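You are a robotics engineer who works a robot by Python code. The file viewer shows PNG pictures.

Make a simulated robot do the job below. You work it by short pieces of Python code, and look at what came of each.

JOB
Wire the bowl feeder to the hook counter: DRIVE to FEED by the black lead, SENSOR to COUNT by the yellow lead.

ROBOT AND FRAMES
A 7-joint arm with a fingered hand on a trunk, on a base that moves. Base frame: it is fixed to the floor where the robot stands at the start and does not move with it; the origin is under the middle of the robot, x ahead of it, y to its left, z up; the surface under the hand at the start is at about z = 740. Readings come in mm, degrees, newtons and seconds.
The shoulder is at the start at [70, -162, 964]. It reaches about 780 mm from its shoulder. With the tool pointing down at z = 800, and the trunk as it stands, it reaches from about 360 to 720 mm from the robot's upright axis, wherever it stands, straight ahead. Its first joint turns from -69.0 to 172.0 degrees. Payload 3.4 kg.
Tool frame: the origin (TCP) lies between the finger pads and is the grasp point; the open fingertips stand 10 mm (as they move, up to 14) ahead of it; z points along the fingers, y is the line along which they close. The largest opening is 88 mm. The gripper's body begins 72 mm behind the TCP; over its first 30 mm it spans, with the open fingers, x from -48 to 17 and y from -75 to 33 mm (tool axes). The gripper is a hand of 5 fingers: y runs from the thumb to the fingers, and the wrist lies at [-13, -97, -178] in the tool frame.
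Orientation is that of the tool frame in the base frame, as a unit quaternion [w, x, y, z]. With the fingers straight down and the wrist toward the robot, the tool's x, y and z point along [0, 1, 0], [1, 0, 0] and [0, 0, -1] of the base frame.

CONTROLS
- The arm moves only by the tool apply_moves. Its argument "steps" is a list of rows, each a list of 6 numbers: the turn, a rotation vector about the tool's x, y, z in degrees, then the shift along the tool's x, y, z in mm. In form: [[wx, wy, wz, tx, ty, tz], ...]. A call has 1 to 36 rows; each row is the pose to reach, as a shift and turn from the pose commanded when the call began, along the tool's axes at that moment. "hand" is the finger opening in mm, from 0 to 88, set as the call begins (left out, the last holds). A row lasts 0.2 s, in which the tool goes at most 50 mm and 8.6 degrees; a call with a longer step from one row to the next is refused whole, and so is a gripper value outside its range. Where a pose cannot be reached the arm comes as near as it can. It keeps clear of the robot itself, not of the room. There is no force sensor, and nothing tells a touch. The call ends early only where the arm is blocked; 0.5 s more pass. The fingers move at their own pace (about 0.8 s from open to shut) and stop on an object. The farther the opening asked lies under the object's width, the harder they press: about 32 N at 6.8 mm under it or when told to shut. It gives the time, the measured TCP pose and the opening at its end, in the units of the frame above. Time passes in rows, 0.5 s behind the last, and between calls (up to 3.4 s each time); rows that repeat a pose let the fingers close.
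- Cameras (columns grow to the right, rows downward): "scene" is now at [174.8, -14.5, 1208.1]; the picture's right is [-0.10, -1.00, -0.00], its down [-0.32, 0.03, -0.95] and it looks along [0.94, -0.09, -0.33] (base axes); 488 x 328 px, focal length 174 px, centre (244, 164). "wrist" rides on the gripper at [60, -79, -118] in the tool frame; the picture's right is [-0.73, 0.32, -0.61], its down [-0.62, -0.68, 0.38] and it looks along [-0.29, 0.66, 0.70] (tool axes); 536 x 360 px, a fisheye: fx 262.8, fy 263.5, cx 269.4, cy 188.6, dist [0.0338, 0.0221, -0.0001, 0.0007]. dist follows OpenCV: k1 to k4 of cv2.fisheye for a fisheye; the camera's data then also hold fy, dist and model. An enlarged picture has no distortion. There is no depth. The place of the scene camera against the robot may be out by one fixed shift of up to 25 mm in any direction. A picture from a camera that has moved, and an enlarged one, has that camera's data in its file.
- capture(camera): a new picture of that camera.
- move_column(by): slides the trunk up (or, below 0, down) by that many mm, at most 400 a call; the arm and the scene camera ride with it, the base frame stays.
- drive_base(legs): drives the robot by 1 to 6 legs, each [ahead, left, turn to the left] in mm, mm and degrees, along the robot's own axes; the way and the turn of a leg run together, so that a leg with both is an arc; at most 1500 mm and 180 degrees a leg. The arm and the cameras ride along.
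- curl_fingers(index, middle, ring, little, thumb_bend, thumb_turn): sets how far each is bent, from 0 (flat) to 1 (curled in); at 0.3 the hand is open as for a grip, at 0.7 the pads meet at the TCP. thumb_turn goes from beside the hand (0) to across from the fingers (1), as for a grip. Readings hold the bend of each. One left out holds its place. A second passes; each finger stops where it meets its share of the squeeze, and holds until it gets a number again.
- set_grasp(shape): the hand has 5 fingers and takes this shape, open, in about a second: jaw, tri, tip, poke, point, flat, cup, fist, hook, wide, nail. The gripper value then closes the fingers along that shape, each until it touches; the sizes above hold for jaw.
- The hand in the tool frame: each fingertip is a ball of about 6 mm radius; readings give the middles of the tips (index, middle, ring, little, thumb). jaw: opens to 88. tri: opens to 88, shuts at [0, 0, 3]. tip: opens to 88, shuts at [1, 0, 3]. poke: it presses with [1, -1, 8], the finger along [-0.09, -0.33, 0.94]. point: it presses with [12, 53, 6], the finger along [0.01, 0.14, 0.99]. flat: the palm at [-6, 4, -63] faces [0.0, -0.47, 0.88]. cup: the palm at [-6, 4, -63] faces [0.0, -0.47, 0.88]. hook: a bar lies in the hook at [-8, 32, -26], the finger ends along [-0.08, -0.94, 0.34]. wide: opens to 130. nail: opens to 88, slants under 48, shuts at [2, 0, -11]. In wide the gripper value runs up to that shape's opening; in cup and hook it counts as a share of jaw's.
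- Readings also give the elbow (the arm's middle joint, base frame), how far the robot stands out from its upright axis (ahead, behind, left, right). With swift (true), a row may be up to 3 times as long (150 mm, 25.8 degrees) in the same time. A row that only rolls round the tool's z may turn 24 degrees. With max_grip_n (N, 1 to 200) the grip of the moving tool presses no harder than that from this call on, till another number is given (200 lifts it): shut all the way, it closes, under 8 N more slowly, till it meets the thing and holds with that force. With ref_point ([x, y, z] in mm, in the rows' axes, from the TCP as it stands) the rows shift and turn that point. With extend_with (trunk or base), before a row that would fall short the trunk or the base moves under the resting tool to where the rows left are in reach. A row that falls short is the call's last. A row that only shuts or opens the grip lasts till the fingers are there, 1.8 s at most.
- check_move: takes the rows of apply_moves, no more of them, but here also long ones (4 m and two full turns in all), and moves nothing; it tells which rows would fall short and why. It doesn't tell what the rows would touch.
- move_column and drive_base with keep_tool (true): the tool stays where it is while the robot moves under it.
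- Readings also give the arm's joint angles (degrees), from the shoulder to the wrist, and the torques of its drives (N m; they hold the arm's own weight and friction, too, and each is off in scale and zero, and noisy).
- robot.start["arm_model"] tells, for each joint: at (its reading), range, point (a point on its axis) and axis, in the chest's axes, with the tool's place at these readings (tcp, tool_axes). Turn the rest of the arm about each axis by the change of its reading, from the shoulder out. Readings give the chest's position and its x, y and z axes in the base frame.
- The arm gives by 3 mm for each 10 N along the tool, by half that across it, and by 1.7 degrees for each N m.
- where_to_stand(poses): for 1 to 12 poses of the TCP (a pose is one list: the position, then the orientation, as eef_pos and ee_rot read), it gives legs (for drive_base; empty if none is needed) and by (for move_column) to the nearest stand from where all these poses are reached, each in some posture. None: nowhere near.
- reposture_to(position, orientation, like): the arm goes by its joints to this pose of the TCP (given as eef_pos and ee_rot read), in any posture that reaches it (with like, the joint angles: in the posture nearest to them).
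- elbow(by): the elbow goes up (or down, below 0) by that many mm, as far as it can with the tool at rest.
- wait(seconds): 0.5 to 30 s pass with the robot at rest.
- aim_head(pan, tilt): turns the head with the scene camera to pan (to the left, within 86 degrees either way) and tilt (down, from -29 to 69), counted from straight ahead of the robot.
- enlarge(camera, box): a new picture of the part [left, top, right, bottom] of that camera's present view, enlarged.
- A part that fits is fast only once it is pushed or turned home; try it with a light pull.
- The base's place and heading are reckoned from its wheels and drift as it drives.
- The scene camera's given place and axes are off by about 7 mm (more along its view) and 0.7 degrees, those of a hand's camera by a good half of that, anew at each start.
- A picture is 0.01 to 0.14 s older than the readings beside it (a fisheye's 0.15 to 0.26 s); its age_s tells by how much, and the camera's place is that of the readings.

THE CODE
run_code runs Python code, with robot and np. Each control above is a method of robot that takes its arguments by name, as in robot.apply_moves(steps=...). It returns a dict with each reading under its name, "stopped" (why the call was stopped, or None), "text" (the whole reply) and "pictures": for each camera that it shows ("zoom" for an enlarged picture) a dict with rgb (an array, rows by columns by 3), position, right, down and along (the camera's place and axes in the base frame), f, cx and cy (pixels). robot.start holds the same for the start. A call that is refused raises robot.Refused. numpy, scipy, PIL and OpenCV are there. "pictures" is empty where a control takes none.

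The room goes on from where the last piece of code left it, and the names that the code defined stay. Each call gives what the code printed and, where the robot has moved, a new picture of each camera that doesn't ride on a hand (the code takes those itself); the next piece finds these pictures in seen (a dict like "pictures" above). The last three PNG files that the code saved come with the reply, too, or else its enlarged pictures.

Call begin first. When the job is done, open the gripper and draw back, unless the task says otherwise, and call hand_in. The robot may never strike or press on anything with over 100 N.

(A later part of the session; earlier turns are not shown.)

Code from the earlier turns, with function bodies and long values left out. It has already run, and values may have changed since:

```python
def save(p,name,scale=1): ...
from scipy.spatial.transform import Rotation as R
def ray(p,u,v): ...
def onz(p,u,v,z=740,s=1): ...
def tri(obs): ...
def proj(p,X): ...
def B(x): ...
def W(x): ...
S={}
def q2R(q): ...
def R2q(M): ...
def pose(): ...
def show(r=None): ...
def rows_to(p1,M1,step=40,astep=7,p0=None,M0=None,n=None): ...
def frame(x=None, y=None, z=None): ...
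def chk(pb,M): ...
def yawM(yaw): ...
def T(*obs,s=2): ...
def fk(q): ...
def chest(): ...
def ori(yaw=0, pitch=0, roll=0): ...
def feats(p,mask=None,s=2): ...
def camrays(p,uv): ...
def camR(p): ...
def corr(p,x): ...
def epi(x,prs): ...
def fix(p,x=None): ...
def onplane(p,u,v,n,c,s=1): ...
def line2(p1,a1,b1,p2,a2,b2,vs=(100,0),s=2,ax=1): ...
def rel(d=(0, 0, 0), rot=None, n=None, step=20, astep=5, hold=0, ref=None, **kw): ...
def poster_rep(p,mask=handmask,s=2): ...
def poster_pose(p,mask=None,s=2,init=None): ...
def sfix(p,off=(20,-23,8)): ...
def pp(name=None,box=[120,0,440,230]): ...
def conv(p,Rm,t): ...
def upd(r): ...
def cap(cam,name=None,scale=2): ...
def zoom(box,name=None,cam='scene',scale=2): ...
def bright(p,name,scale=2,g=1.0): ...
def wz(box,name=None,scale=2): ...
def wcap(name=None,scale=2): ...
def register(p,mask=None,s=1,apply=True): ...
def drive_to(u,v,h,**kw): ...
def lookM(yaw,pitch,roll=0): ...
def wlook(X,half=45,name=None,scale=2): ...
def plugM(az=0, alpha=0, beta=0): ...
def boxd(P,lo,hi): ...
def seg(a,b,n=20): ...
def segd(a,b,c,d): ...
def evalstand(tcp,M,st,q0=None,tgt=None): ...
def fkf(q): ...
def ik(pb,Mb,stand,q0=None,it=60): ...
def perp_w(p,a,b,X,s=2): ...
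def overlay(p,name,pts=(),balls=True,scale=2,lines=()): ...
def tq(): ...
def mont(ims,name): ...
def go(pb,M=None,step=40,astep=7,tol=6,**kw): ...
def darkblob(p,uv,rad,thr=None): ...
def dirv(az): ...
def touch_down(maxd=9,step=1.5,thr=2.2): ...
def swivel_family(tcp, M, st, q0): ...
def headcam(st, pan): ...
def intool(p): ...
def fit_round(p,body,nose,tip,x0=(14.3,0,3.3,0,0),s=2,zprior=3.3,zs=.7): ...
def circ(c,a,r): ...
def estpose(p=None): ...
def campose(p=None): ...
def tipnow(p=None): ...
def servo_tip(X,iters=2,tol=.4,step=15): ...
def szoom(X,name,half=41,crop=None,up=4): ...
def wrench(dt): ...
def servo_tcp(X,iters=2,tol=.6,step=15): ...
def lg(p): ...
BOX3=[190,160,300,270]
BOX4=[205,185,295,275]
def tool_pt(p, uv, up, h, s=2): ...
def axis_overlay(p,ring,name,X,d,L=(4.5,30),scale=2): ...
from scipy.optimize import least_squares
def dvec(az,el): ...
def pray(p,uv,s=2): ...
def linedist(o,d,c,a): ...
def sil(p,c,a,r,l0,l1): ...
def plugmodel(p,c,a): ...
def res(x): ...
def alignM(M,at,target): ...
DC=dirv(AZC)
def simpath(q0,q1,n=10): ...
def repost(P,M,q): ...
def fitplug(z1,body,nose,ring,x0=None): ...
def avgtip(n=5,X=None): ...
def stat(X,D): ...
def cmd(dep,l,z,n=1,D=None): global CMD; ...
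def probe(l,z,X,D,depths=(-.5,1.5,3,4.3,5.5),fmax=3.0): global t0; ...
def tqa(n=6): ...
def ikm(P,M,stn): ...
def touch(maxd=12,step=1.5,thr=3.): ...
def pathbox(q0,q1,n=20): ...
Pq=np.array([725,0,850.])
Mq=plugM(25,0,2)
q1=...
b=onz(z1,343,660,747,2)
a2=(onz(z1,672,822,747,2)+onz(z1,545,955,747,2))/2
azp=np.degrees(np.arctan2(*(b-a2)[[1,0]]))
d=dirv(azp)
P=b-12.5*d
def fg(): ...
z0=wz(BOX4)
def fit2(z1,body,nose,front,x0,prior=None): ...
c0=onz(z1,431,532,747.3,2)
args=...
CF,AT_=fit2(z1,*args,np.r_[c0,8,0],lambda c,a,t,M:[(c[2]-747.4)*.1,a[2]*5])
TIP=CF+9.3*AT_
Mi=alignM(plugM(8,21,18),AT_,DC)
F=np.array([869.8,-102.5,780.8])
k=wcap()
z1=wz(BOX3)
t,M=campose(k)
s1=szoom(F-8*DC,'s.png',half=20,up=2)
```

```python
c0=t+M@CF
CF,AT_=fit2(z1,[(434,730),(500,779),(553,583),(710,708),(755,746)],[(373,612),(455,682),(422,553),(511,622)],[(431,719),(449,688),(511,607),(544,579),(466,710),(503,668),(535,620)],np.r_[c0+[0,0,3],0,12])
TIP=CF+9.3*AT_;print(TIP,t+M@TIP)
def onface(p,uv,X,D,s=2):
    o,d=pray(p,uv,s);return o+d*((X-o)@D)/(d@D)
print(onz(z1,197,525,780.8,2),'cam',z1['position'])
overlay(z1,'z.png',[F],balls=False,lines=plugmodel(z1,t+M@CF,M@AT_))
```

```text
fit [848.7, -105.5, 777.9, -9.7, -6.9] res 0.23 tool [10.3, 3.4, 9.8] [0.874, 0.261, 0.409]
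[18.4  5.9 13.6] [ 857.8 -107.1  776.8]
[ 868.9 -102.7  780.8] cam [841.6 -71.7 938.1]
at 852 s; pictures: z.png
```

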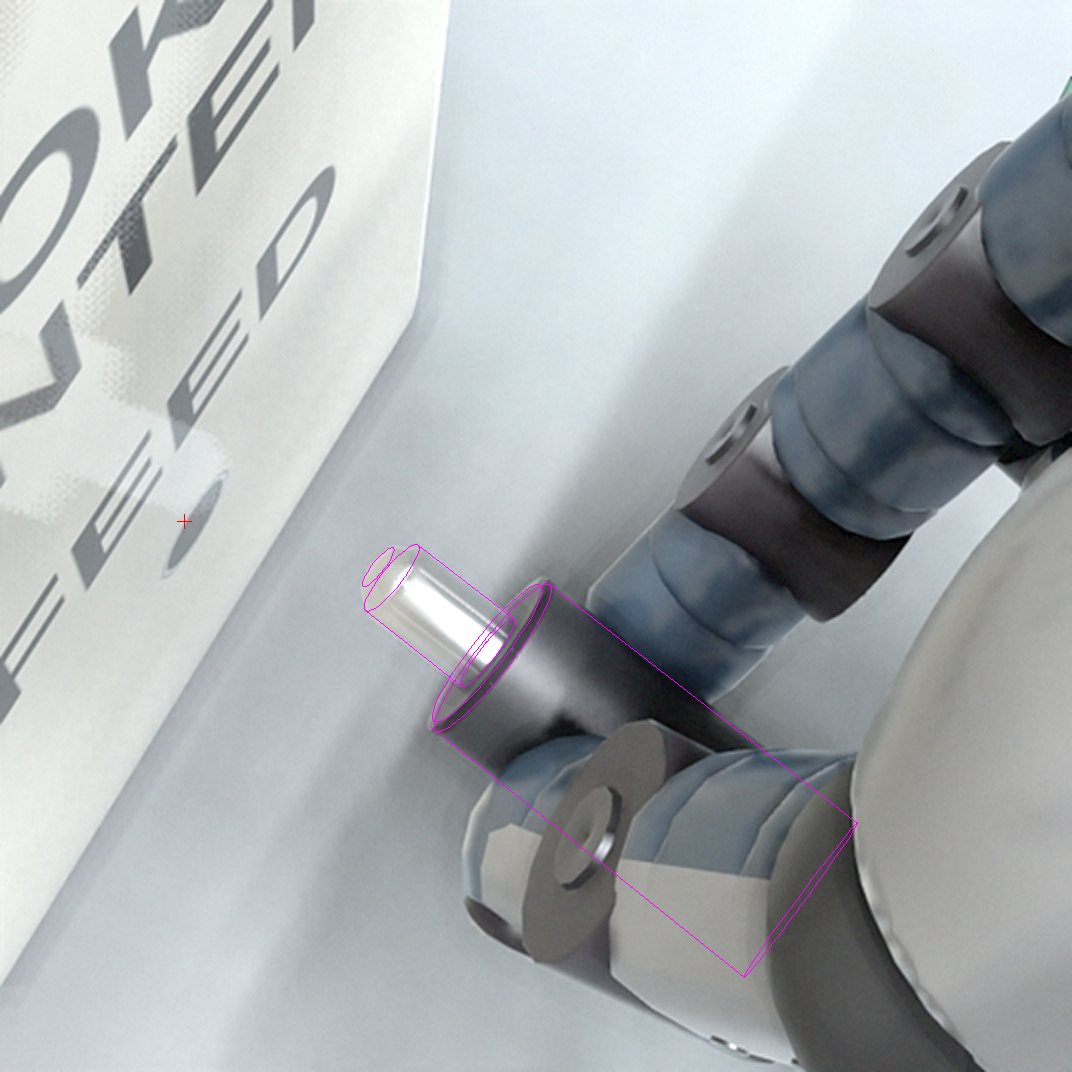

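```python
def thru(c,a,t,M,w=.15):
    q=t+M@np.array([1,-.2,1.8])-c;e=q-(q@a)*a;return e*w
args=([(434,730),(500,779),(553,583),(710,708),(755,746)],[(373,612),(455,682),(422,553),(511,622)],[(431,719),(449,688),(511,607),(544,579),(466,710),(503,668),(535,620)])
best=None
for el in (10,16):
    c0=onz(z1,491,655,783,2)
    CF,AT_=fit2(z1,*args,np.r_[c0,-6,el]);CF,AT_=fit2(z1,*args,np.r_[c0,-6,el],thru)
TIP=CF+9.3*AT_;print(TIP,t+M@TIP)
overlay(z1,'z.png',[F],balls=False,lines=plugmodel(z1,t+M@CF,M@AT_))
print([onz(s1,*u,779,2).round(1) for u in [(415,440),(428,495),(440,538),(347,313)]])
```

```text
fit [848.7, -105.3, 779.1, -4.8, 14.7] res 0.26 tool [10.7, 2.8, 8.7] [0.993, 0.064, 0.101]
fit [848.5, -104.3, 783.7, -5.3, 14.1] res 0.33 tool [12.2, 0.5, 4.9] [0.991, 0.076, 0.108]
fit [848.7, -105.3, 779.1, -4.8, 14.7] res 0.26 tool [10.7, 2.8, 8.7] [0.993, 0.064, 0.101]
fit [848.5, -104.3, 783.7, -5.3, 14.1] res 0.33 tool [12.2, 0.5, 4.9] [0.991, 0.076, 0.108]
[21.4  1.2  5.9] [ 857.5 -105.1  786. ]
[array([841.6, -78. , 779. ]), array([827.8, -75.5, 779. ]), array([817.1, -73.9, 779. ]), array([876.6, -76.4, 779. ])]
at 852 s; pictures: z.png
```

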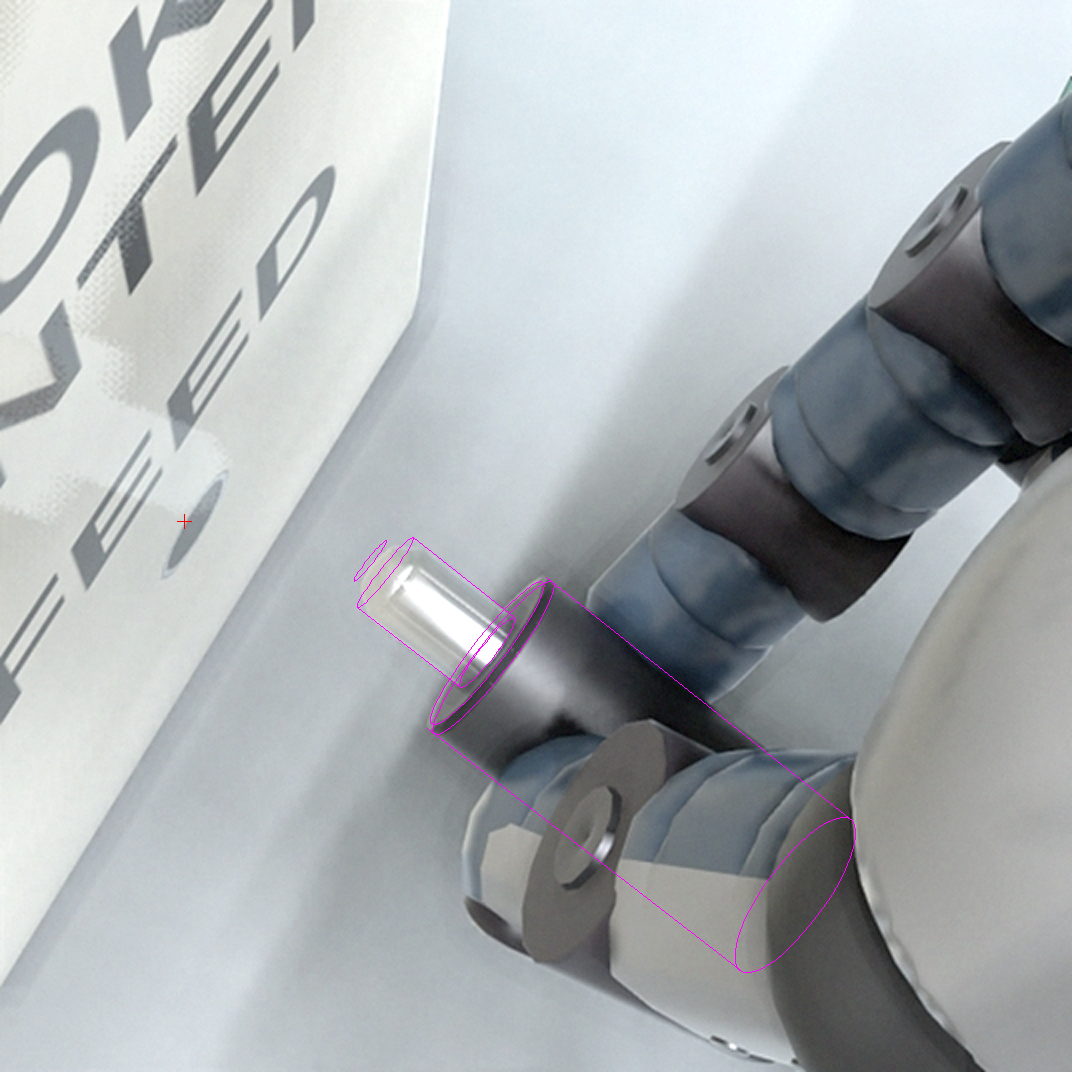

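```python
F=np.array([869.0,-102.7,780.8]);TIP=CF+9.0*AT_
Rz=R.from_euler('z',6,degrees=True).as_matrix();t,M=campose(k)
rel(F-5*DC-(t+Rz@M@TIP),rot=(0,0,6),step=3,astep=2);fg()
BOX5=[205,180,275,250]
k=wcap();z1=wz(BOX5);t,M=campose(k);overlay(z1,'z.png',[F],balls=False,lines=[[t+M@TIP,t+M@TIP+8*DC]]+plugmodel(z1,t+M@CF,M@AT_)[:2]);print(t+M@TIP-F)
```

```text
[0.8, 9.2, 3.9] [1.8, -9.4, 3.4] 2.8 [12.6, 77.2, -72.2, 53.7, 71.7, -22.8, 138.8]
[-4.1 -0.1 -0.2]
at 854 s; pictures: scene, z.png
```

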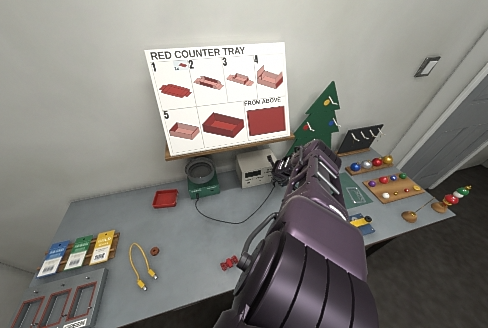

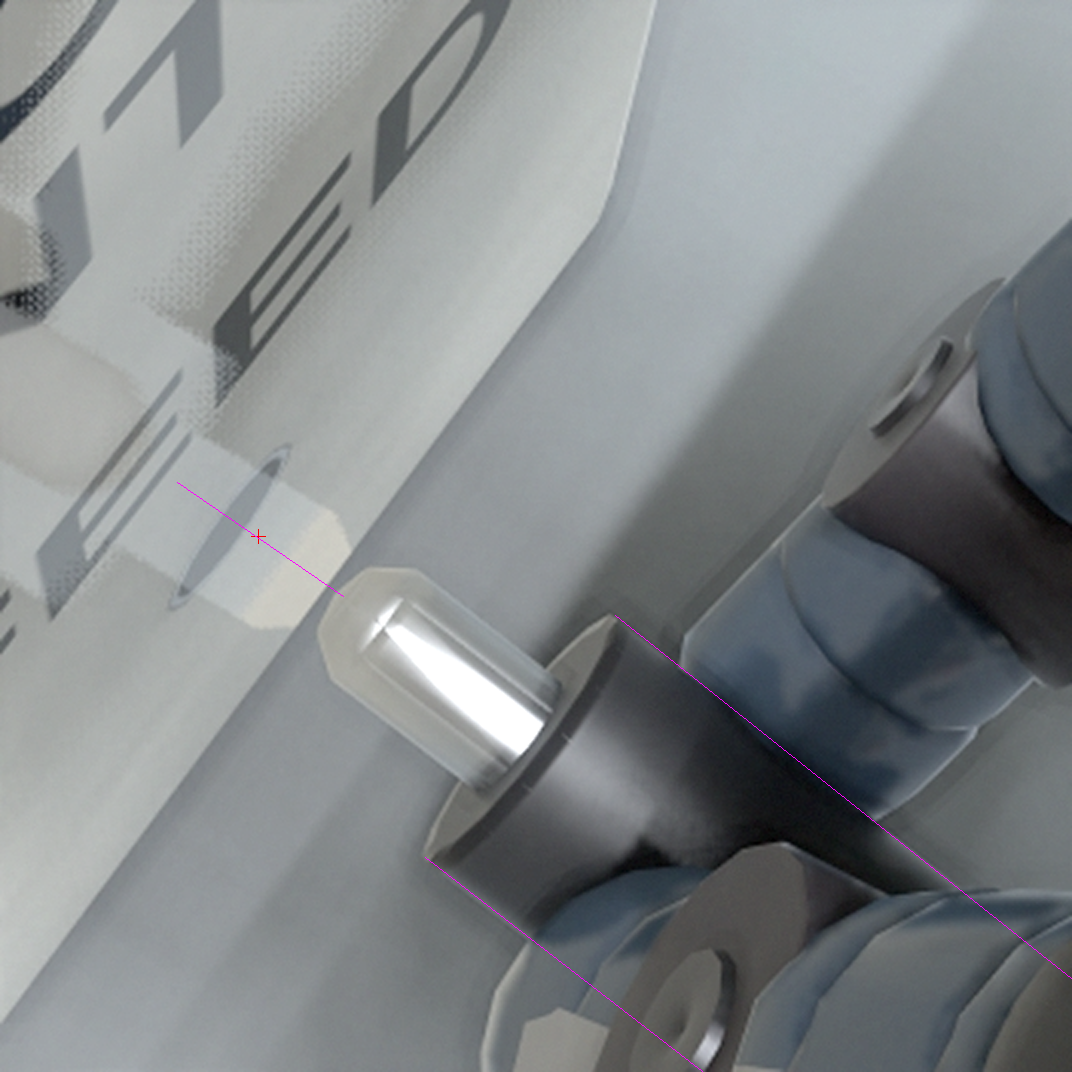

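```python
t0=tq()
def look5(name='z.png',box=None):
    global k,z1,t,M
    k=wcap();z1=wz(box or BOX5);t,M=campose(k)
    overlay(z1,name,balls=False,lines=[[t+M@TIP,t+M@TIP+8*DC]]+plugmodel(z1,t+M@CF,M@AT_)[:2]);print('tip-F',(t+M@TIP-F).round(1),'F',wrench(tq()-t0).round(1),S['fingertips'][0],S['fingertips'][4],S['gripper_width'])
rel(4.2*DC+[0,.3,0],n=2);look5()
```

```text
tip-F [-1.3 -1.1  0.5] F [-1.4  0.5  0.8] [1.0, 8.0, 4.1] [1.2, -8.1, 3.6] 3.9
at 856 s; pictures: scene, z.png
```

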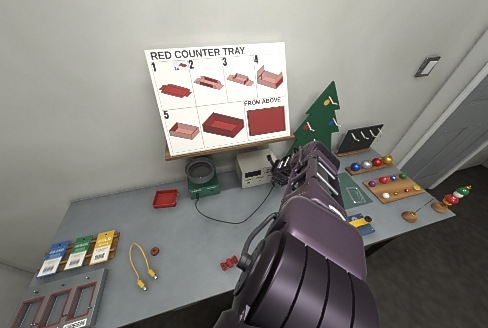

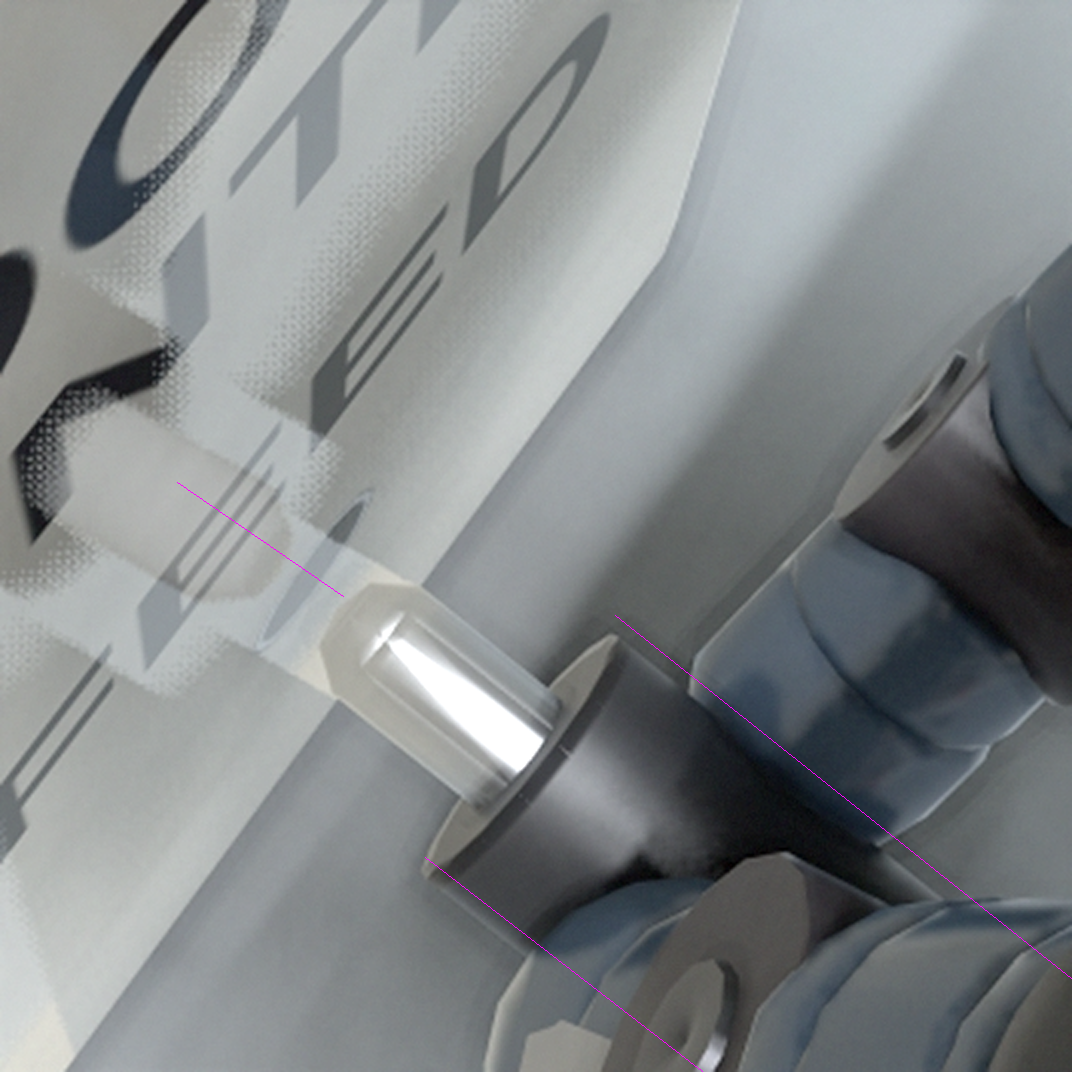

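```python
rel(3.2*DC+[0,-.55,0],n=2);look5()
```

```text
tip-F [ 2.9  0.4 -1.2] F [-2.8  0.8  3.5] [0.7, 5.2, 4.0] [0.9, -5.2, 2.3] 0.2
at 857 s; pictures: scene, z.png
```

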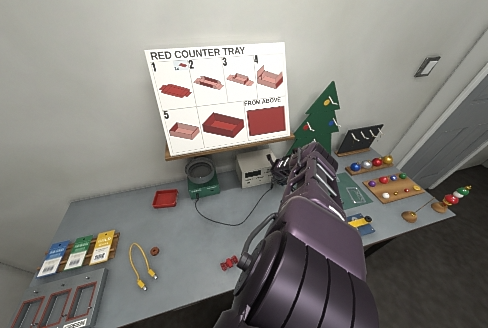

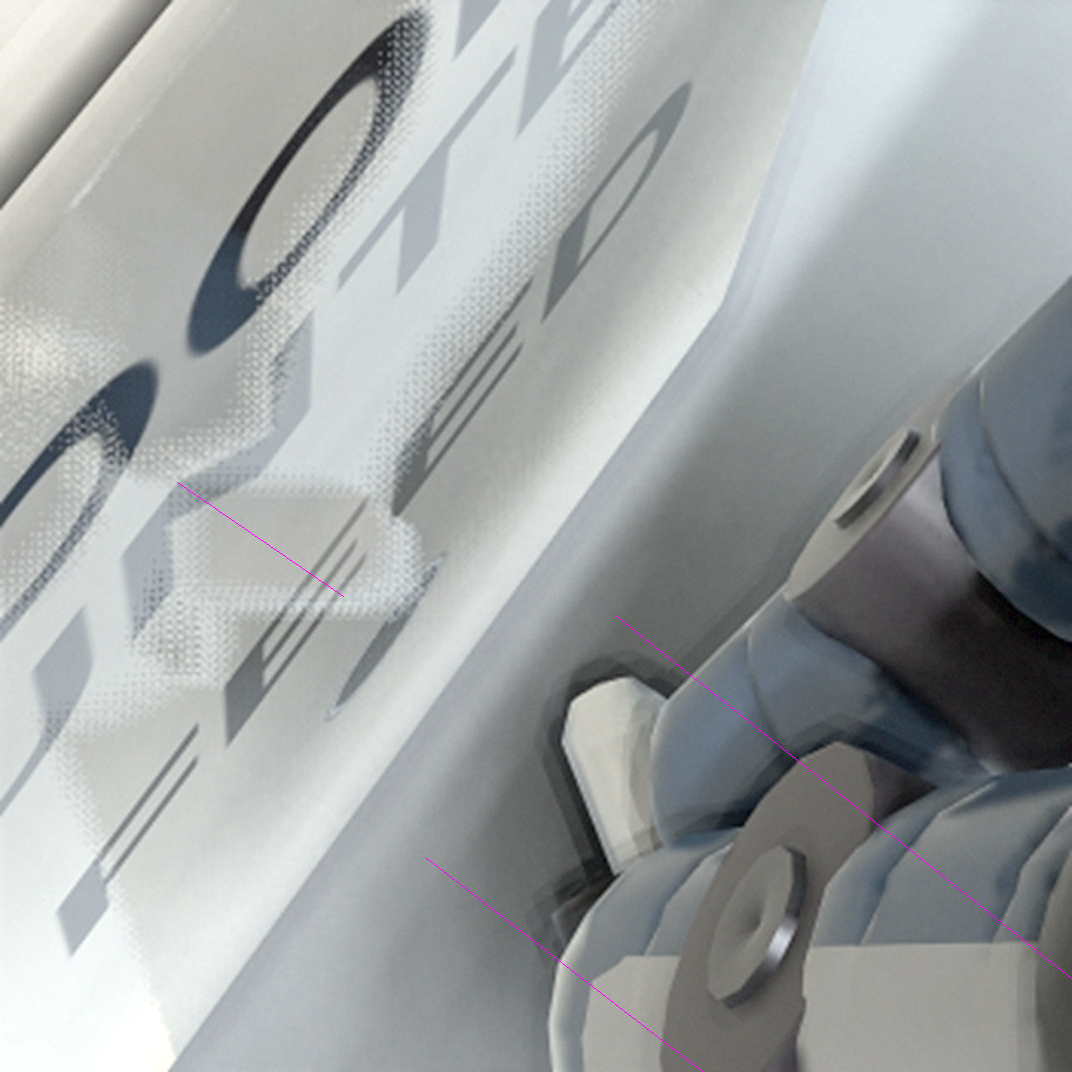

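```python
rel((-40,0,20),hand=22,max_grip_n=7,step=12)
go((775,-95,820),plugM(25,10,8));show()
k=wcap('k1.png')
```

```text
t 860.0 tcp(bench) [775.2 -93.5 821.2] x [0.9  0.4  0.17] y [ 0.42 -0.9  -0.14] z [ 0.09  0.2  -0.98] w 22.3 stopped None
  joints [7.8, 91.7, -72.3, 84.2, 46.1, -35.4, 150.2] elbow [ 582.9  -80.2 1237.6] robot [190.3 188.6] 45.79 chest z 1253.9999999999998
at 860 s; pictures: scene, k1.png
```

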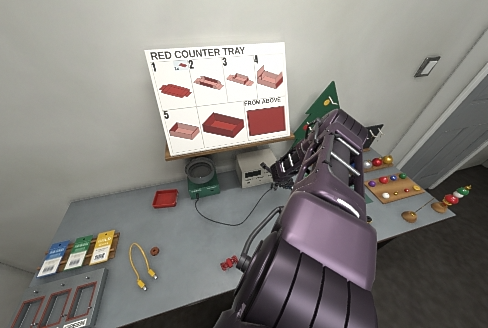

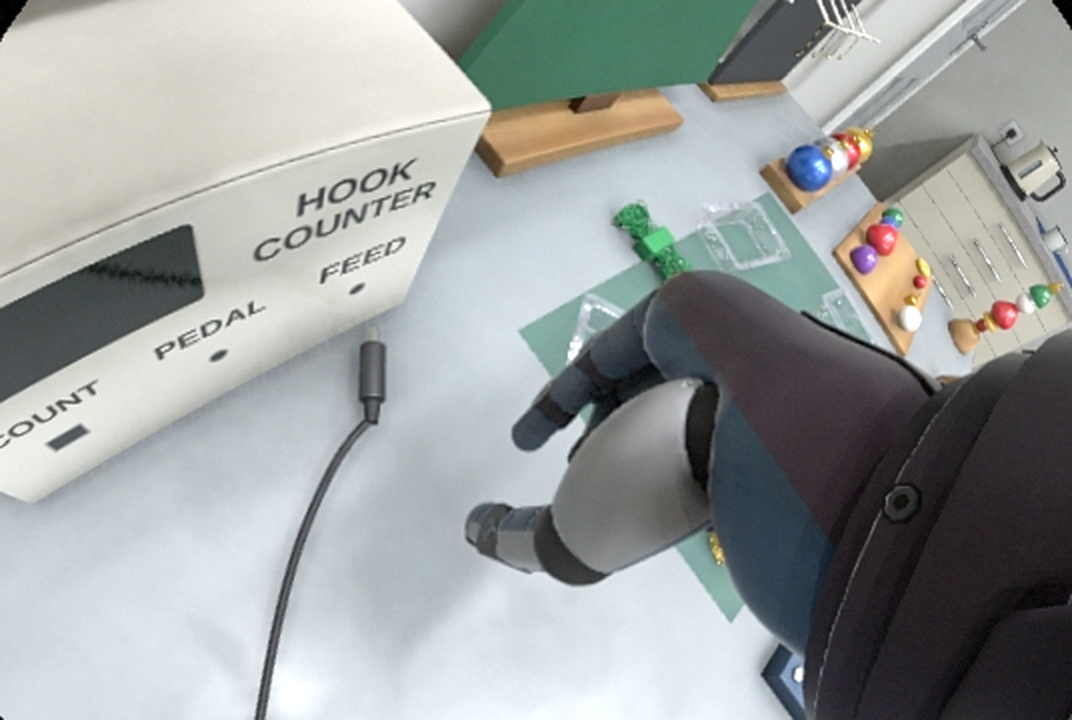

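```python
a=onz(k,372,400,747,2);b=onz(k,372,345,747,2);azp=np.degrees(np.arctan2(*(b-a)[[1,0]]));print(a,b,azp)
c=(a+b)/2;d=dirv(azp);n_=dirv(azp+90)
upd(robot.move_column(by=-90,keep_tool=True))
Mg=plugM(16,22,6);P=c+19*n_+1*d;P[2]=775;print(P)
go(P-[20,0,-15],Mg,hand=0,max_grip_n=4);go(P-[4,0,-2],Mg);t0=tq();servo_tcp(P,iters=1);print(wrench(tq()-t0))
for i in range(3):
    rel((0,0,-7.5),n=1);Fw=wrench(tq()-t0);print(pose()[0].round(1),Fw.round(1))
    if np.linalg.norm(Fw)>4: break
k=wcap();overlay(k,'k1.png',[a,b]);show()
```

```text
[833.8 -94.7 747. ] [ 856.1 -108.5  747. ] -31.743565601834263
[855.8 -86.  775. ]
tcp [855.6 -87.4 776.1] err [-0.2 -1.4  1.1] q [15.6, 89.8, -67.8, 76.2, 48.3, -41.5, 153.1]
[-1.4  0.8  3.3]
[854.8 -86.9 768.6] [-2.4  1.2  3.9]
t 866.6 tcp(bench) [854.7 -87.  768.8] x [0.9  0.21 0.37] y [ 0.27 -0.96 -0.1 ] z [ 0.33  0.19 -0.92] w 0.1 stopped None
  joints [15.4, 88.5, -67.9, 74.8, 47.7, -40.9, 153.4] elbow [ 587.   -72.5 1139.5] robot [190.3 188.6] 45.79 chest z 1165.1999999999998
at 867 s; pictures: scene, k1.png
```

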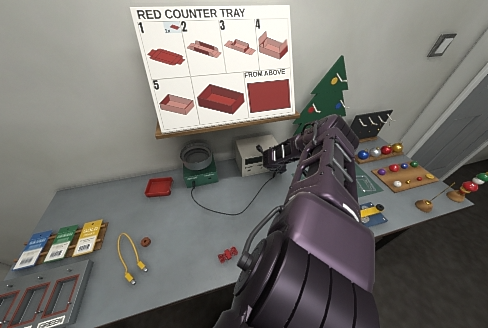

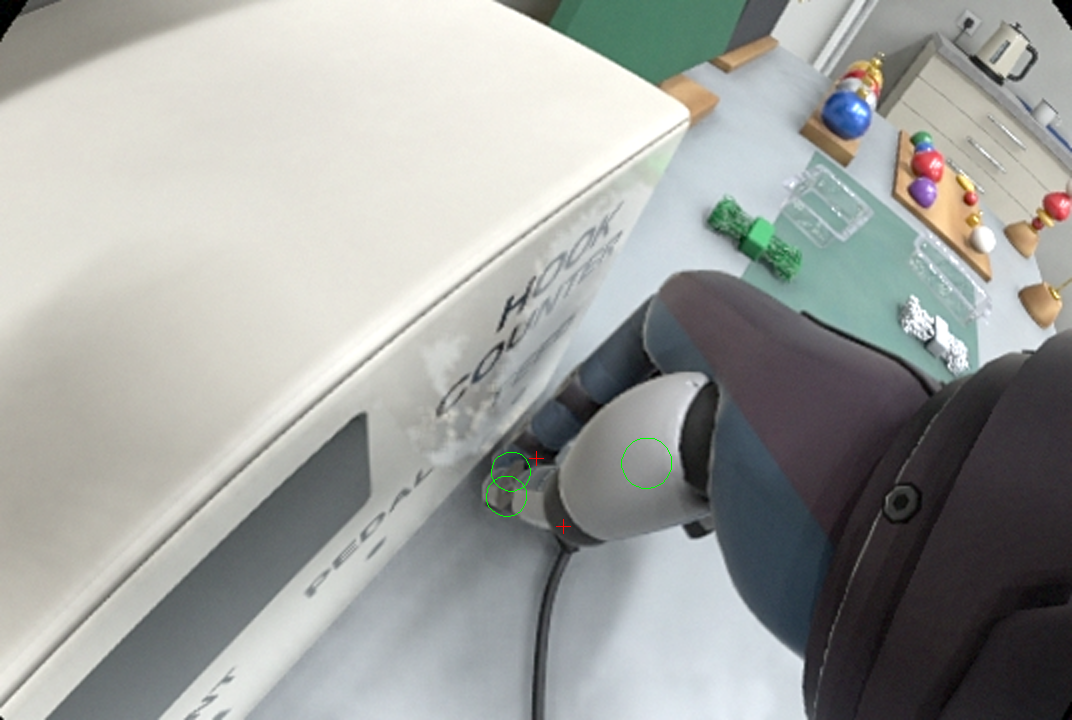

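```python
t0=tq()
for i in range(3):
    rel((0,0,-5.4),n=1);Fw=wrench(tq()-t0);print(pose()[0].round(1),Fw.round(1))
    if np.linalg.norm(Fw)>4: break
if pose()[0][2]<754:
    rel(-14*dirv(55),step=4);rel(-22*dirv(35),step=4);rel(-22*dirv(22),step=4)
    rel((3,3,45),step=12)
k=wcap('k1.png');show()
```

```text
[855.3 -87.  761.7] [-0.3 -0.   1. ]
[855.3 -86.4 757.8] [-1.5  0.4  2. ]
[854.6 -85.5 749.1] [-3.1  1.4  4.7]
t 876.3 tcp(bench) [ 812.4 -114.9  796.7] x [0.91 0.21 0.37] y [ 0.27 -0.96 -0.1 ] z [ 0.33  0.19 -0.92] w 0.1 stopped None
  joints [8.5, 99.5, -72.1, 88.1, 41.5, -35.9, 168.6] elbow [ 578.8  -83.7 1192.3] robot [190.3 188.6] 45.79 chest z 1165.1999999999998
at 877 s; pictures: scene, k1.png
```

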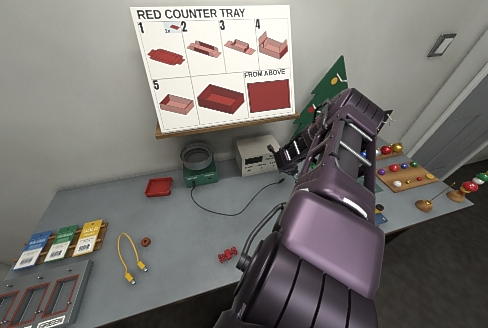

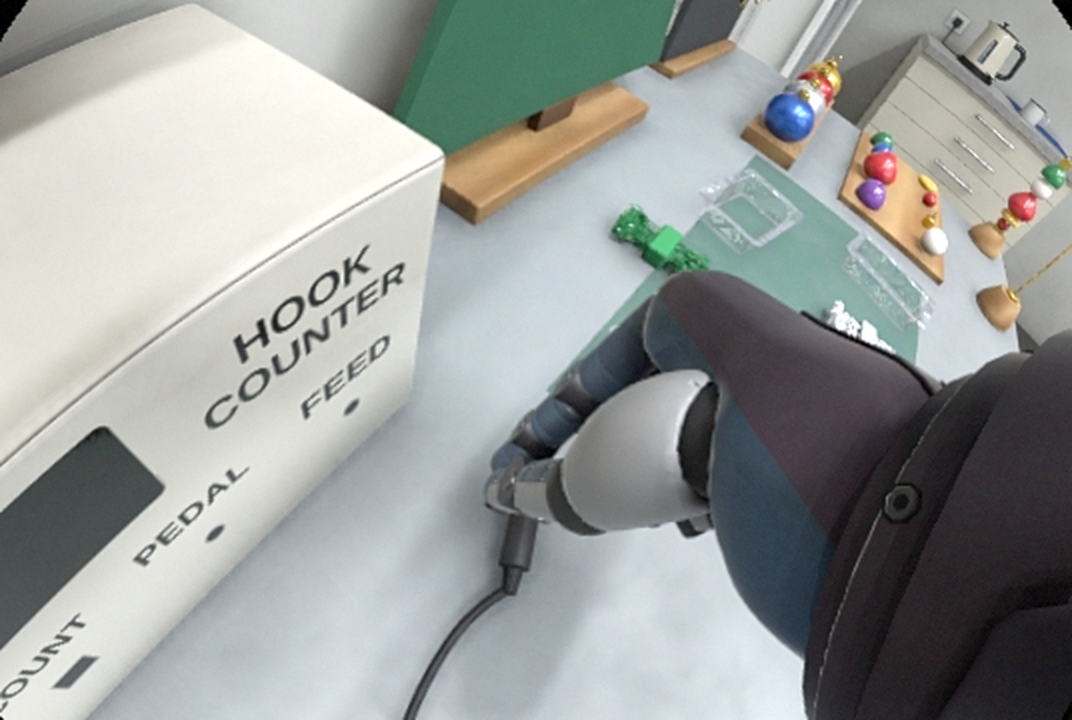

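```python
a=onz(k,514,566,747,2);b=onz(k,523,516,747,2);azp=np.degrees(np.arctan2(*(b-a)[[1,0]]));print(a,b,azp)
go((770,-115,830),plugM(40,10,3));print(S['joint angles'])
upd(robot.move_column(by=-35,keep_tool=True))
go((770,-115,830),plugM(100,0,0));print(S['joint angles'])
upd(robot.set_grasp(shape='tri'))
c=a+13*dirv(azp)
go(c+[-8,0,50],plugM(azp+178,0,0),hand=23,max_grip_n=7)
servo_tcp(c+[0,0,25]);k=wcap();overlay(k,'k1.png',[a,b]);show()
```

```text
[ 794.3 -109.7  747. ] [ 803.8 -127.6  747. ] -62.042501622882895
[8.9, 110.2, -79.0, 99.7, 28.6, -28.2, 157.2]
[46.0, 116.6, -103.0, 92.2, -14.8, 3.1, 128.1]
tcp [ 801.  -120.4  772. ] err [0.7 0.7 0. ] q [82.4, 107.4, -130.0, 68.5, -15.1, 22.3, 107.8]
t 888.1 tcp(bench) [ 801.9 -122.   772.8] x [-0.43  0.9   0.  ] y [0.9  0.43 0.  ] z [ 0.  0. -1.] w 24.5 stopped None
  joints [82.4, 107.4, -130.0, 68.5, -15.1, 22.3, 107.8] elbow [ 518.6 -133.2 1120.8] robot [190.3 188.6] 45.79 chest z 1126.2999999999997
at 888 s; pictures: scene, k1.png
```

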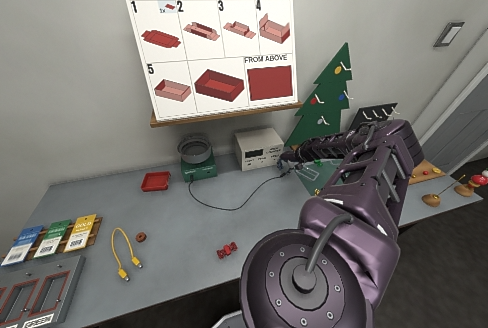

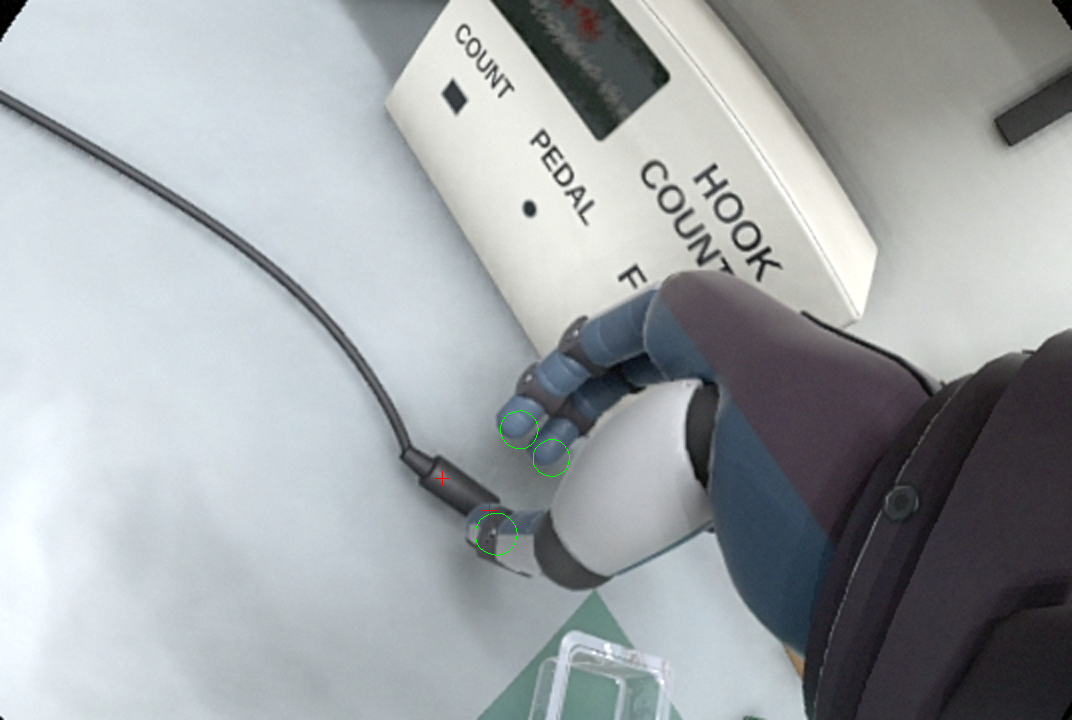

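```python
a=onz(k,429,470,747,2);P=a+13.5*dirv(azp);P[2]=757;print(P)
servo_tcp(P,step=6);print(touch(step=1.4,thr=4))
rel((0,0,0),n=1,hold=5,hand=0,max_grip_n=7);print(S['fingertips'])
rel((0,0,10),step=3);print(S['fingertips'])
go((760,-70,763),plugM(125,0,1),step=10,astep=4);print(S['joint angles'])
go((715,10,763),plugM(145,0,1),step=12,astep=4);print(S['joint angles'])
go((752,25,760),plugM(155,0,1),step=10,astep=4);show();print(S['fingertips'])
rel((0,0,-9),step=3)
rel((0,0,0),n=1,hold=3,hand=22)
rel((-5,0,55),step=10)
k=wcap('k1.png');show()
```

```text
[ 798.  -117.5  757. ]
tcp [ 799.9 -115.7  756.3] err [ 1.9  1.8 -0.7] q [88.0, 106.5, -136.6, 67.8, -12.4, 20.9, 104.8]
[(756.0, 0.9), (755.1, 1.1), (752.7, 1.8), (751.8, 2.7), (750.1, 1.2), (749.6, 4.6)]
True
[[5.2, 12.2, 1.9], [-7.6, 12.3, 1.6], [-20.7, -5.1, -54.0], [-31.5, -5.6, -58.7], [0.6, -9.9, 0.7]]
[[6.9, 11.4, 3.8], [-7.6, 11.2, 2.9], [-21.4, -3.5, -55.6], [-31.5, -5.6, -58.7], [-0.2, -9.1, 0.4]]
[75.0, 110.2, -125.1, 84.3, -17.7, 15.5, 104.1]
[72.8, 109.3, -122.6, 97.6, -28.2, 14.5, 100.0]
t 901.2 tcp(bench) [751.9  26.7 760.5] x [-0.9   0.43 -0.  ] y [ 0.43  0.9  -0.02] z [-0.01 -0.02 -1.  ] w 14.5 stopped None
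  joints [77.7, 101.8, -124.1, 86.5, -25.9, 25.4, 93.4] elbow [ 545.8 -117.4 1122.5] robot [190.3 188.6] 45.79 chest z 1132.5999999999997
[[6.9, 11.4, 3.8], [-7.3, 11.5, 2.2], [-21.4, -3.5, -55.6], [-31.5, -5.6, -58.7], [1.1, -10.3, 0.5]]
t 906.1 tcp(bench) [747.1  27.8 805. ] x [-0.91  0.42 -0.  ] y [ 0.42  0.91 -0.03] z [-0.01 -0.03 -1.  ] w 23.1 stopped None
  joints [69.4, 107.8, -108.5, 93.2, -40.1, 29.5, 108.0] elbow [ 521.8 -131.7 1144.7] robot [190.3 188.6] 45.79 chest z 1130.4999999999998
at 906 s; pictures: scene, k1.png
```

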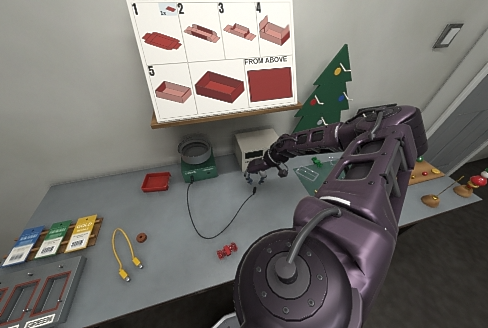

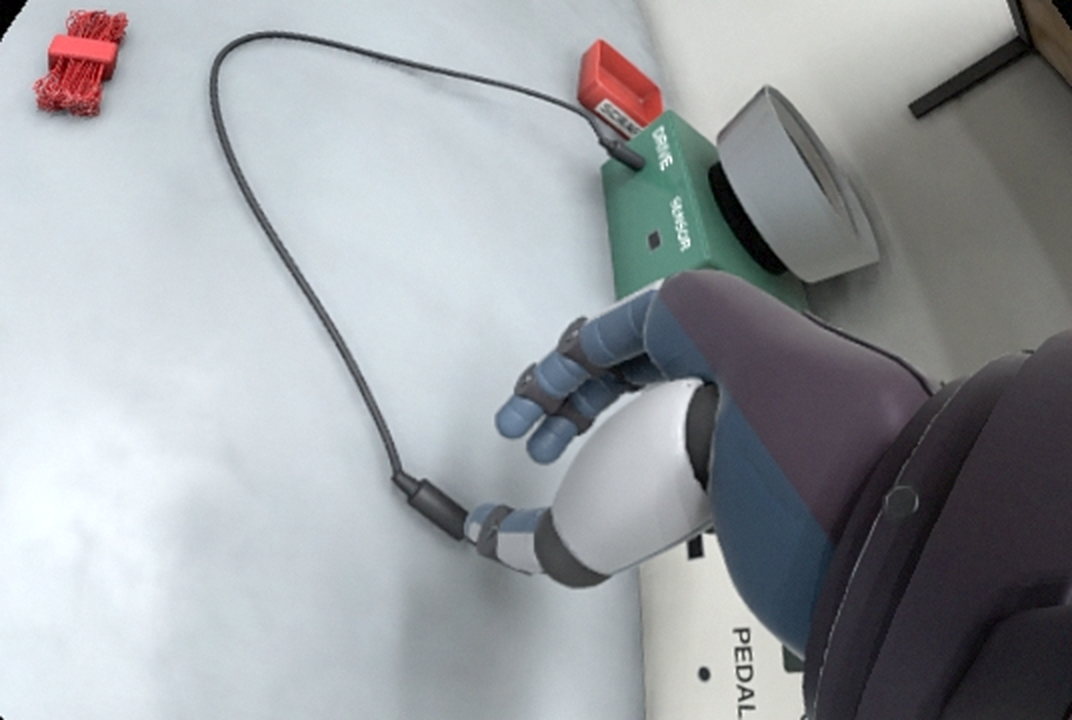

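```python
a=onz(k,417,492,747,2);b=onz(k,463,527,747,2);azp=np.degrees(np.arctan2(*(b-a)[[1,0]]));print(a,b,azp)
go((735,15,820),plugM(110,0,2));print(S['joint angles'])
upd(robot.elbow(by=60));print(S['joint angles'])
go((735,15,820),plugM(70,0,2));print(S['joint angles'])
upd(robot.move_column(by=1253-S['chest position'][2],keep_tool=True));print(S['joint angles'])
go((735,15,815),plugM(10,0,2));print(S['joint angles'])
d=dirv(azp);P=b-14*d
go(P+[0,0,40],plugM(azp+4,0,1),hand=22);show()
servo_tcp(P+[0,0,18]);k=wcap();z1=wz(BOX3,'z.png')
```

```text
[740.7  34.1 747. ] [761.6  23.5 747. ] -26.86718757364467
[6.8, 116.3, -73.0, 114.4, -28.0, -17.1, 148.5]
[0.6, 116.8, -69.9, 114.1, -35.3, -19.0, 157.7]
[-16.6, 119.6, -50.7, 121.6, 18.9, -39.1, 151.1]
[-21.0, 91.7, -41.0, 105.4, 14.8, -47.2, 136.0]
[6.8, 76.9, -47.0, 92.5, 49.9, -81.6, 150.1]
t 916.4 tcp(bench) [748.9  32.7 786.8] x [ 0.92 -0.39 -0.  ] y [-0.39 -0.92 -0.02] z [ 0.01  0.02 -1.  ] w 23.1 stopped None
  joints [43.2, 67.9, -86.0, 68.2, 75.9, -81.1, 164.6] elbow [ 618.7    6.8 1147. ] robot [190.4 188.7] 45.79 chest z 1249.4999999999998
tcp [749.7  29.4 765.8] err [ 0.6 -0.5  0.8] q [43.1, 64.4, -89.5, 62.4, 77.6, -77.4, 163.1]
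at 919 s; pictures: scene, z.png
```

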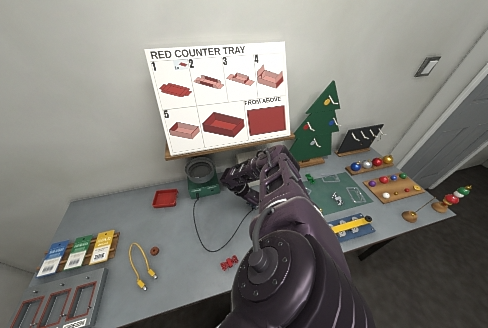

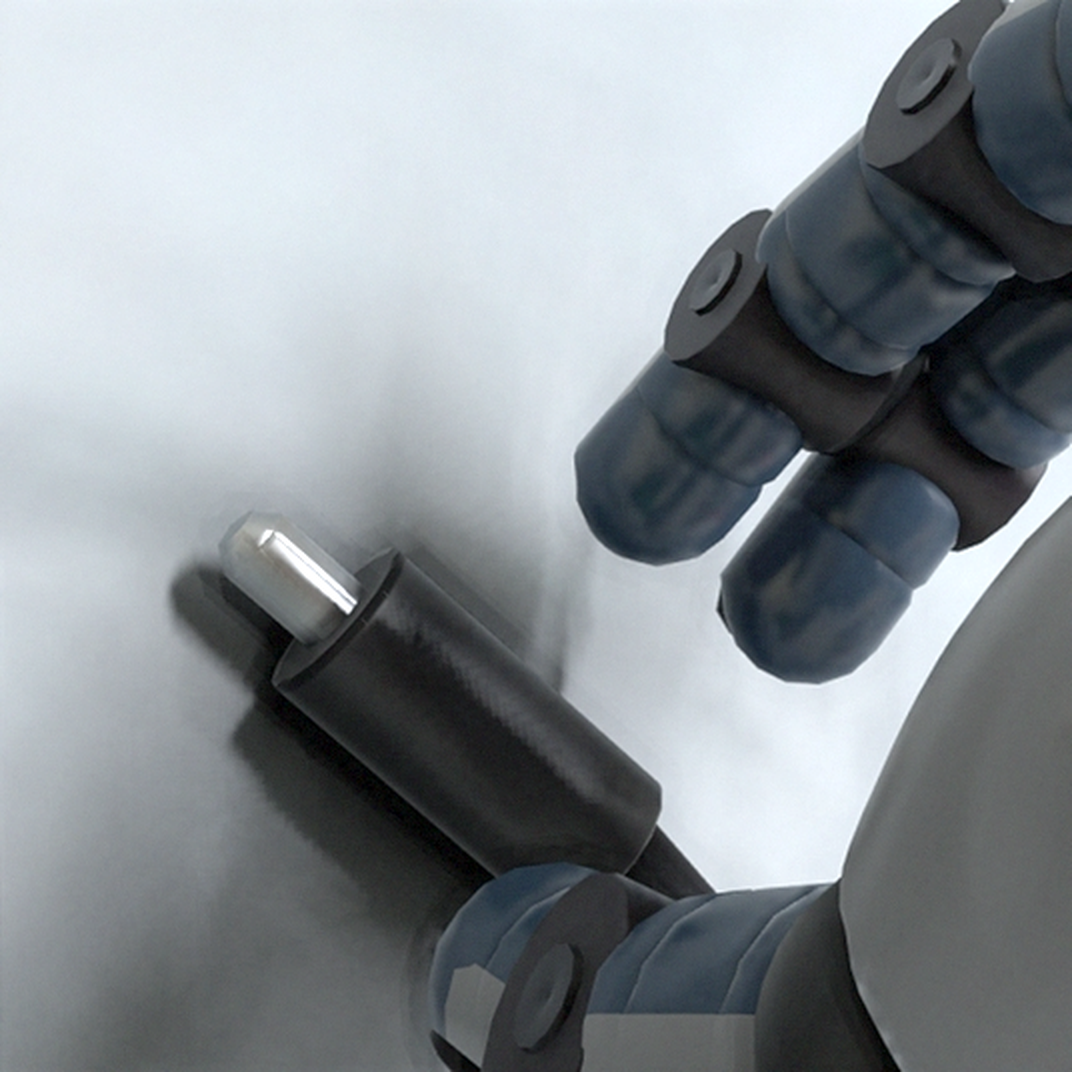

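```python
b=onz(z1,336,617,747,2);a2=(onz(z1,660,787,747,2)+onz(z1,530,905,747,2))/2
azp=np.degrees(np.arctan2(*(b-a2)[[1,0]]));d=dirv(azp);print(b,azp)
P=b-14.6*d;P[2]=757
def fg(): print(S['fingertips'][0],S['fingertips'][1],S['fingertips'][4],S['gripper_width'],S['joint angles'])
go(P+[0,0,6],plugM(azp+4,0,1));servo_tcp(P,step=6);print(touch(step=1.4,thr=5,maxd=14))
rel((0,0,0),n=1,hold=5,hand=0,max_grip_n=7);fg()
rel((0,0,12),step=3);fg()
z0=wz(BOX4)
go((770,-30,772),plugM(-8,0,3),step=10,astep=4);fg()
TIP=np.array([24.3,1,1.5]);Mi=plugM(8,22,12);F=np.array([869.2,-102.6,780.8])
go(F-45*DC-plugM(8,10,8)@TIP,plugM(8,10,8),step=10,astep=4);fg()
go(F-11*DC-Mi@TIP,Mi,step=7,astep=3);fg()
k=wcap();z1=wz(BOX3,'z.png');bright(z0,'z0.png',1);t,M=campose(k)
```

```text
[764.7  19.3 747. ] -26.81148330074742
tcp [752.1  27.  757.4] err [0.5 1.1 0.4] q [42.3, 62.6, -89.3, 58.6, 78.0, -76.4, 161.2]
[(756.9, 1.4), (754.4, 2.1), (752.9, 1.7), (751.3, 1.7), (749.5, 2.0), (749.1, 5.8)]
True
[7.6, 9.1, 3.1] [-7.4, 9.0, 1.7] [0.4, -11.2, 1.7] 8.0 [41.4, 61.3, -89.2, 56.6, 77.8, -75.4, 160.9]
[7.6, 9.1, 3.1] [-7.3, 7.9, 4.3] [0.4, -11.2, 1.7] 7.9 [42.2, 63.3, -88.9, 59.9, 77.3, -76.6, 162.2]
[7.6, 9.1, 3.1] [-7.3, 7.9, 4.3] [0.4, -11.2, 1.7] 7.9 [39.2, 70.8, -89.7, 63.2, 72.0, -67.3, 148.5]
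[7.7, 9.4, 3.5] [-7.3, 7.9, 4.3] [0.4, -11.2, 1.7] 7.2 [29.0, 80.1, -91.4, 64.3, 65.0, -38.6, 144.7]
[7.7, 9.4, 3.5] [-6.4, 7.0, 2.9] [0.4, -11.2, 1.7] 7.1 [25.9, 76.8, -90.1, 57.9, 56.5, -28.4, 159.3]
at 933 s; pictures: scene, z.png, z0.png
```

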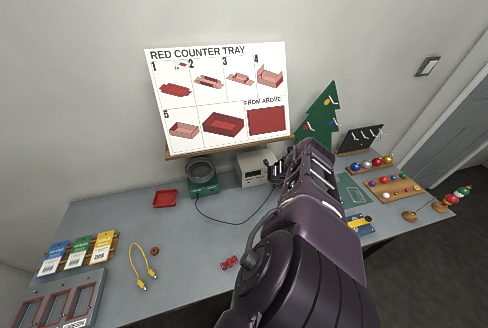

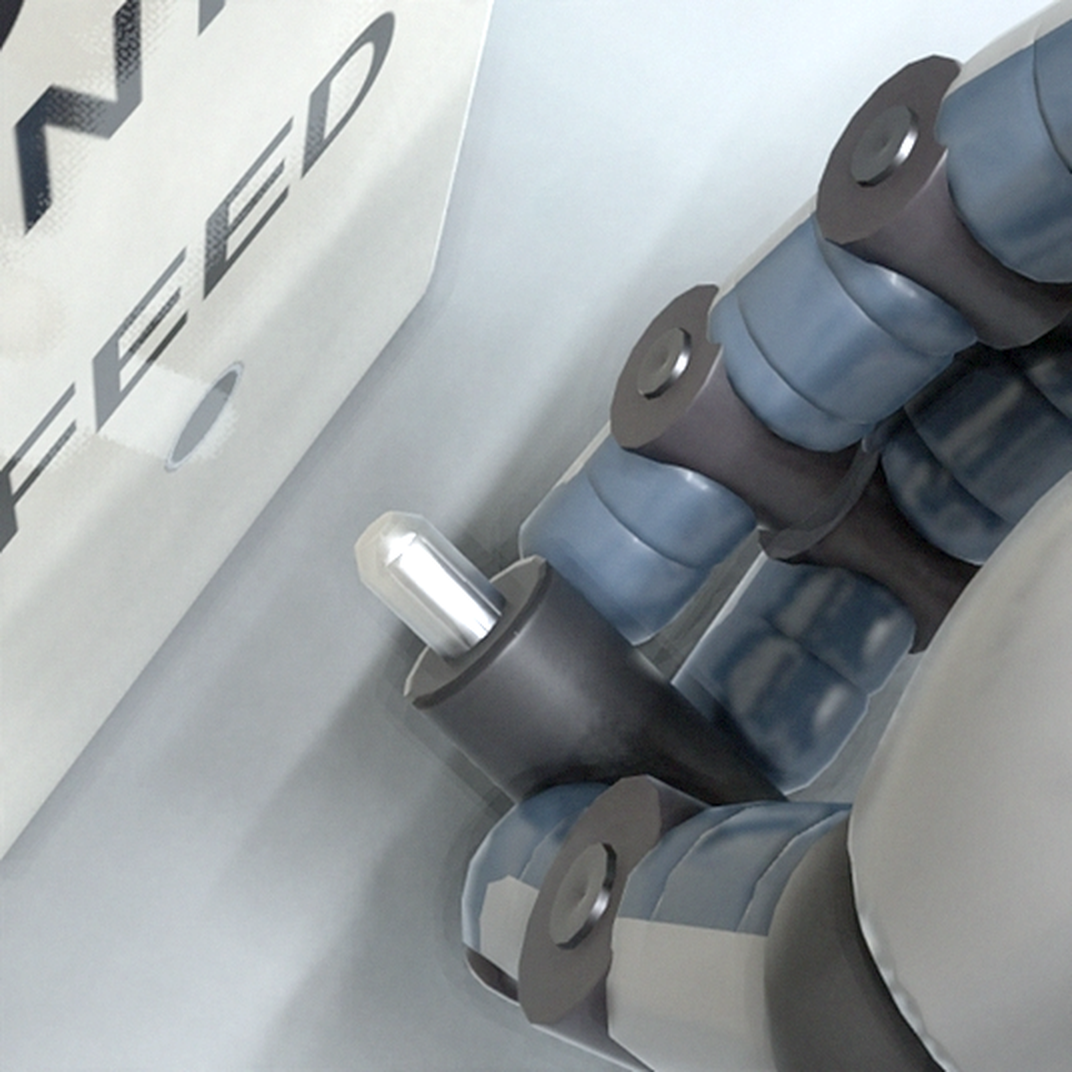

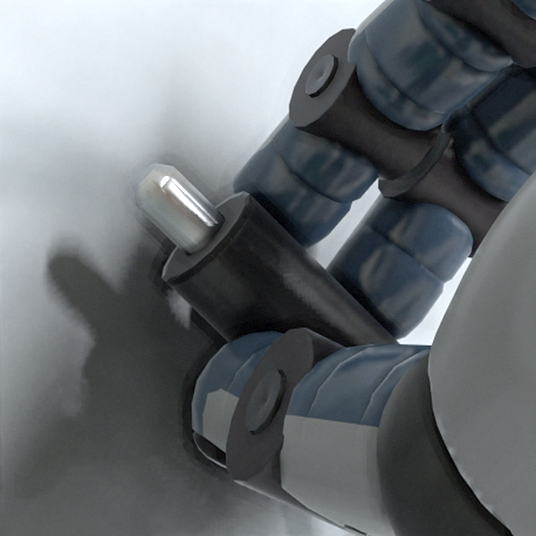

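```python
c0=t+M@[15.3,0,1]
CF,AT_=fit2(z1,[(411,704),(514,802),(546,565),(640,653),(786,796)],[(366,581),(445,657),(424,518),(505,598)],[(405,688),(424,650),(495,576),(533,556),(430,696),(472,666),(513,625),(541,584)],np.r_[c0,2,25])
TIP=CF+9.0*AT_;print(TIP,t+M@TIP)
Fo=onz(z1,204,416,780.8,2);print(Fo,'cam',z1['position'])
rel(Fo-2.8*DC-(t+M@TIP),step=4)
BOX5=[205,172,275,242];t0=tq();look5()
```

```text
fit [849.9, -104.0, 773.6, -3.3, 22.4] res 0.17 tool [14.9, -0.1, 2.4] [0.995, 0.098, -0.037]
[23.8  0.7  2.1] [ 858.2 -104.5  777. ]
[ 869.7 -103.2  780.8] cam [838.1 -55.7 920.1]
tip-F [-2.3  0.1  1.6] F [-0.8  0.4  2.2] [7.6, 8.7, 4.2] [1.5, -12.3, 1.3] 7.0
at 934 s; pictures: scene, z.png
```

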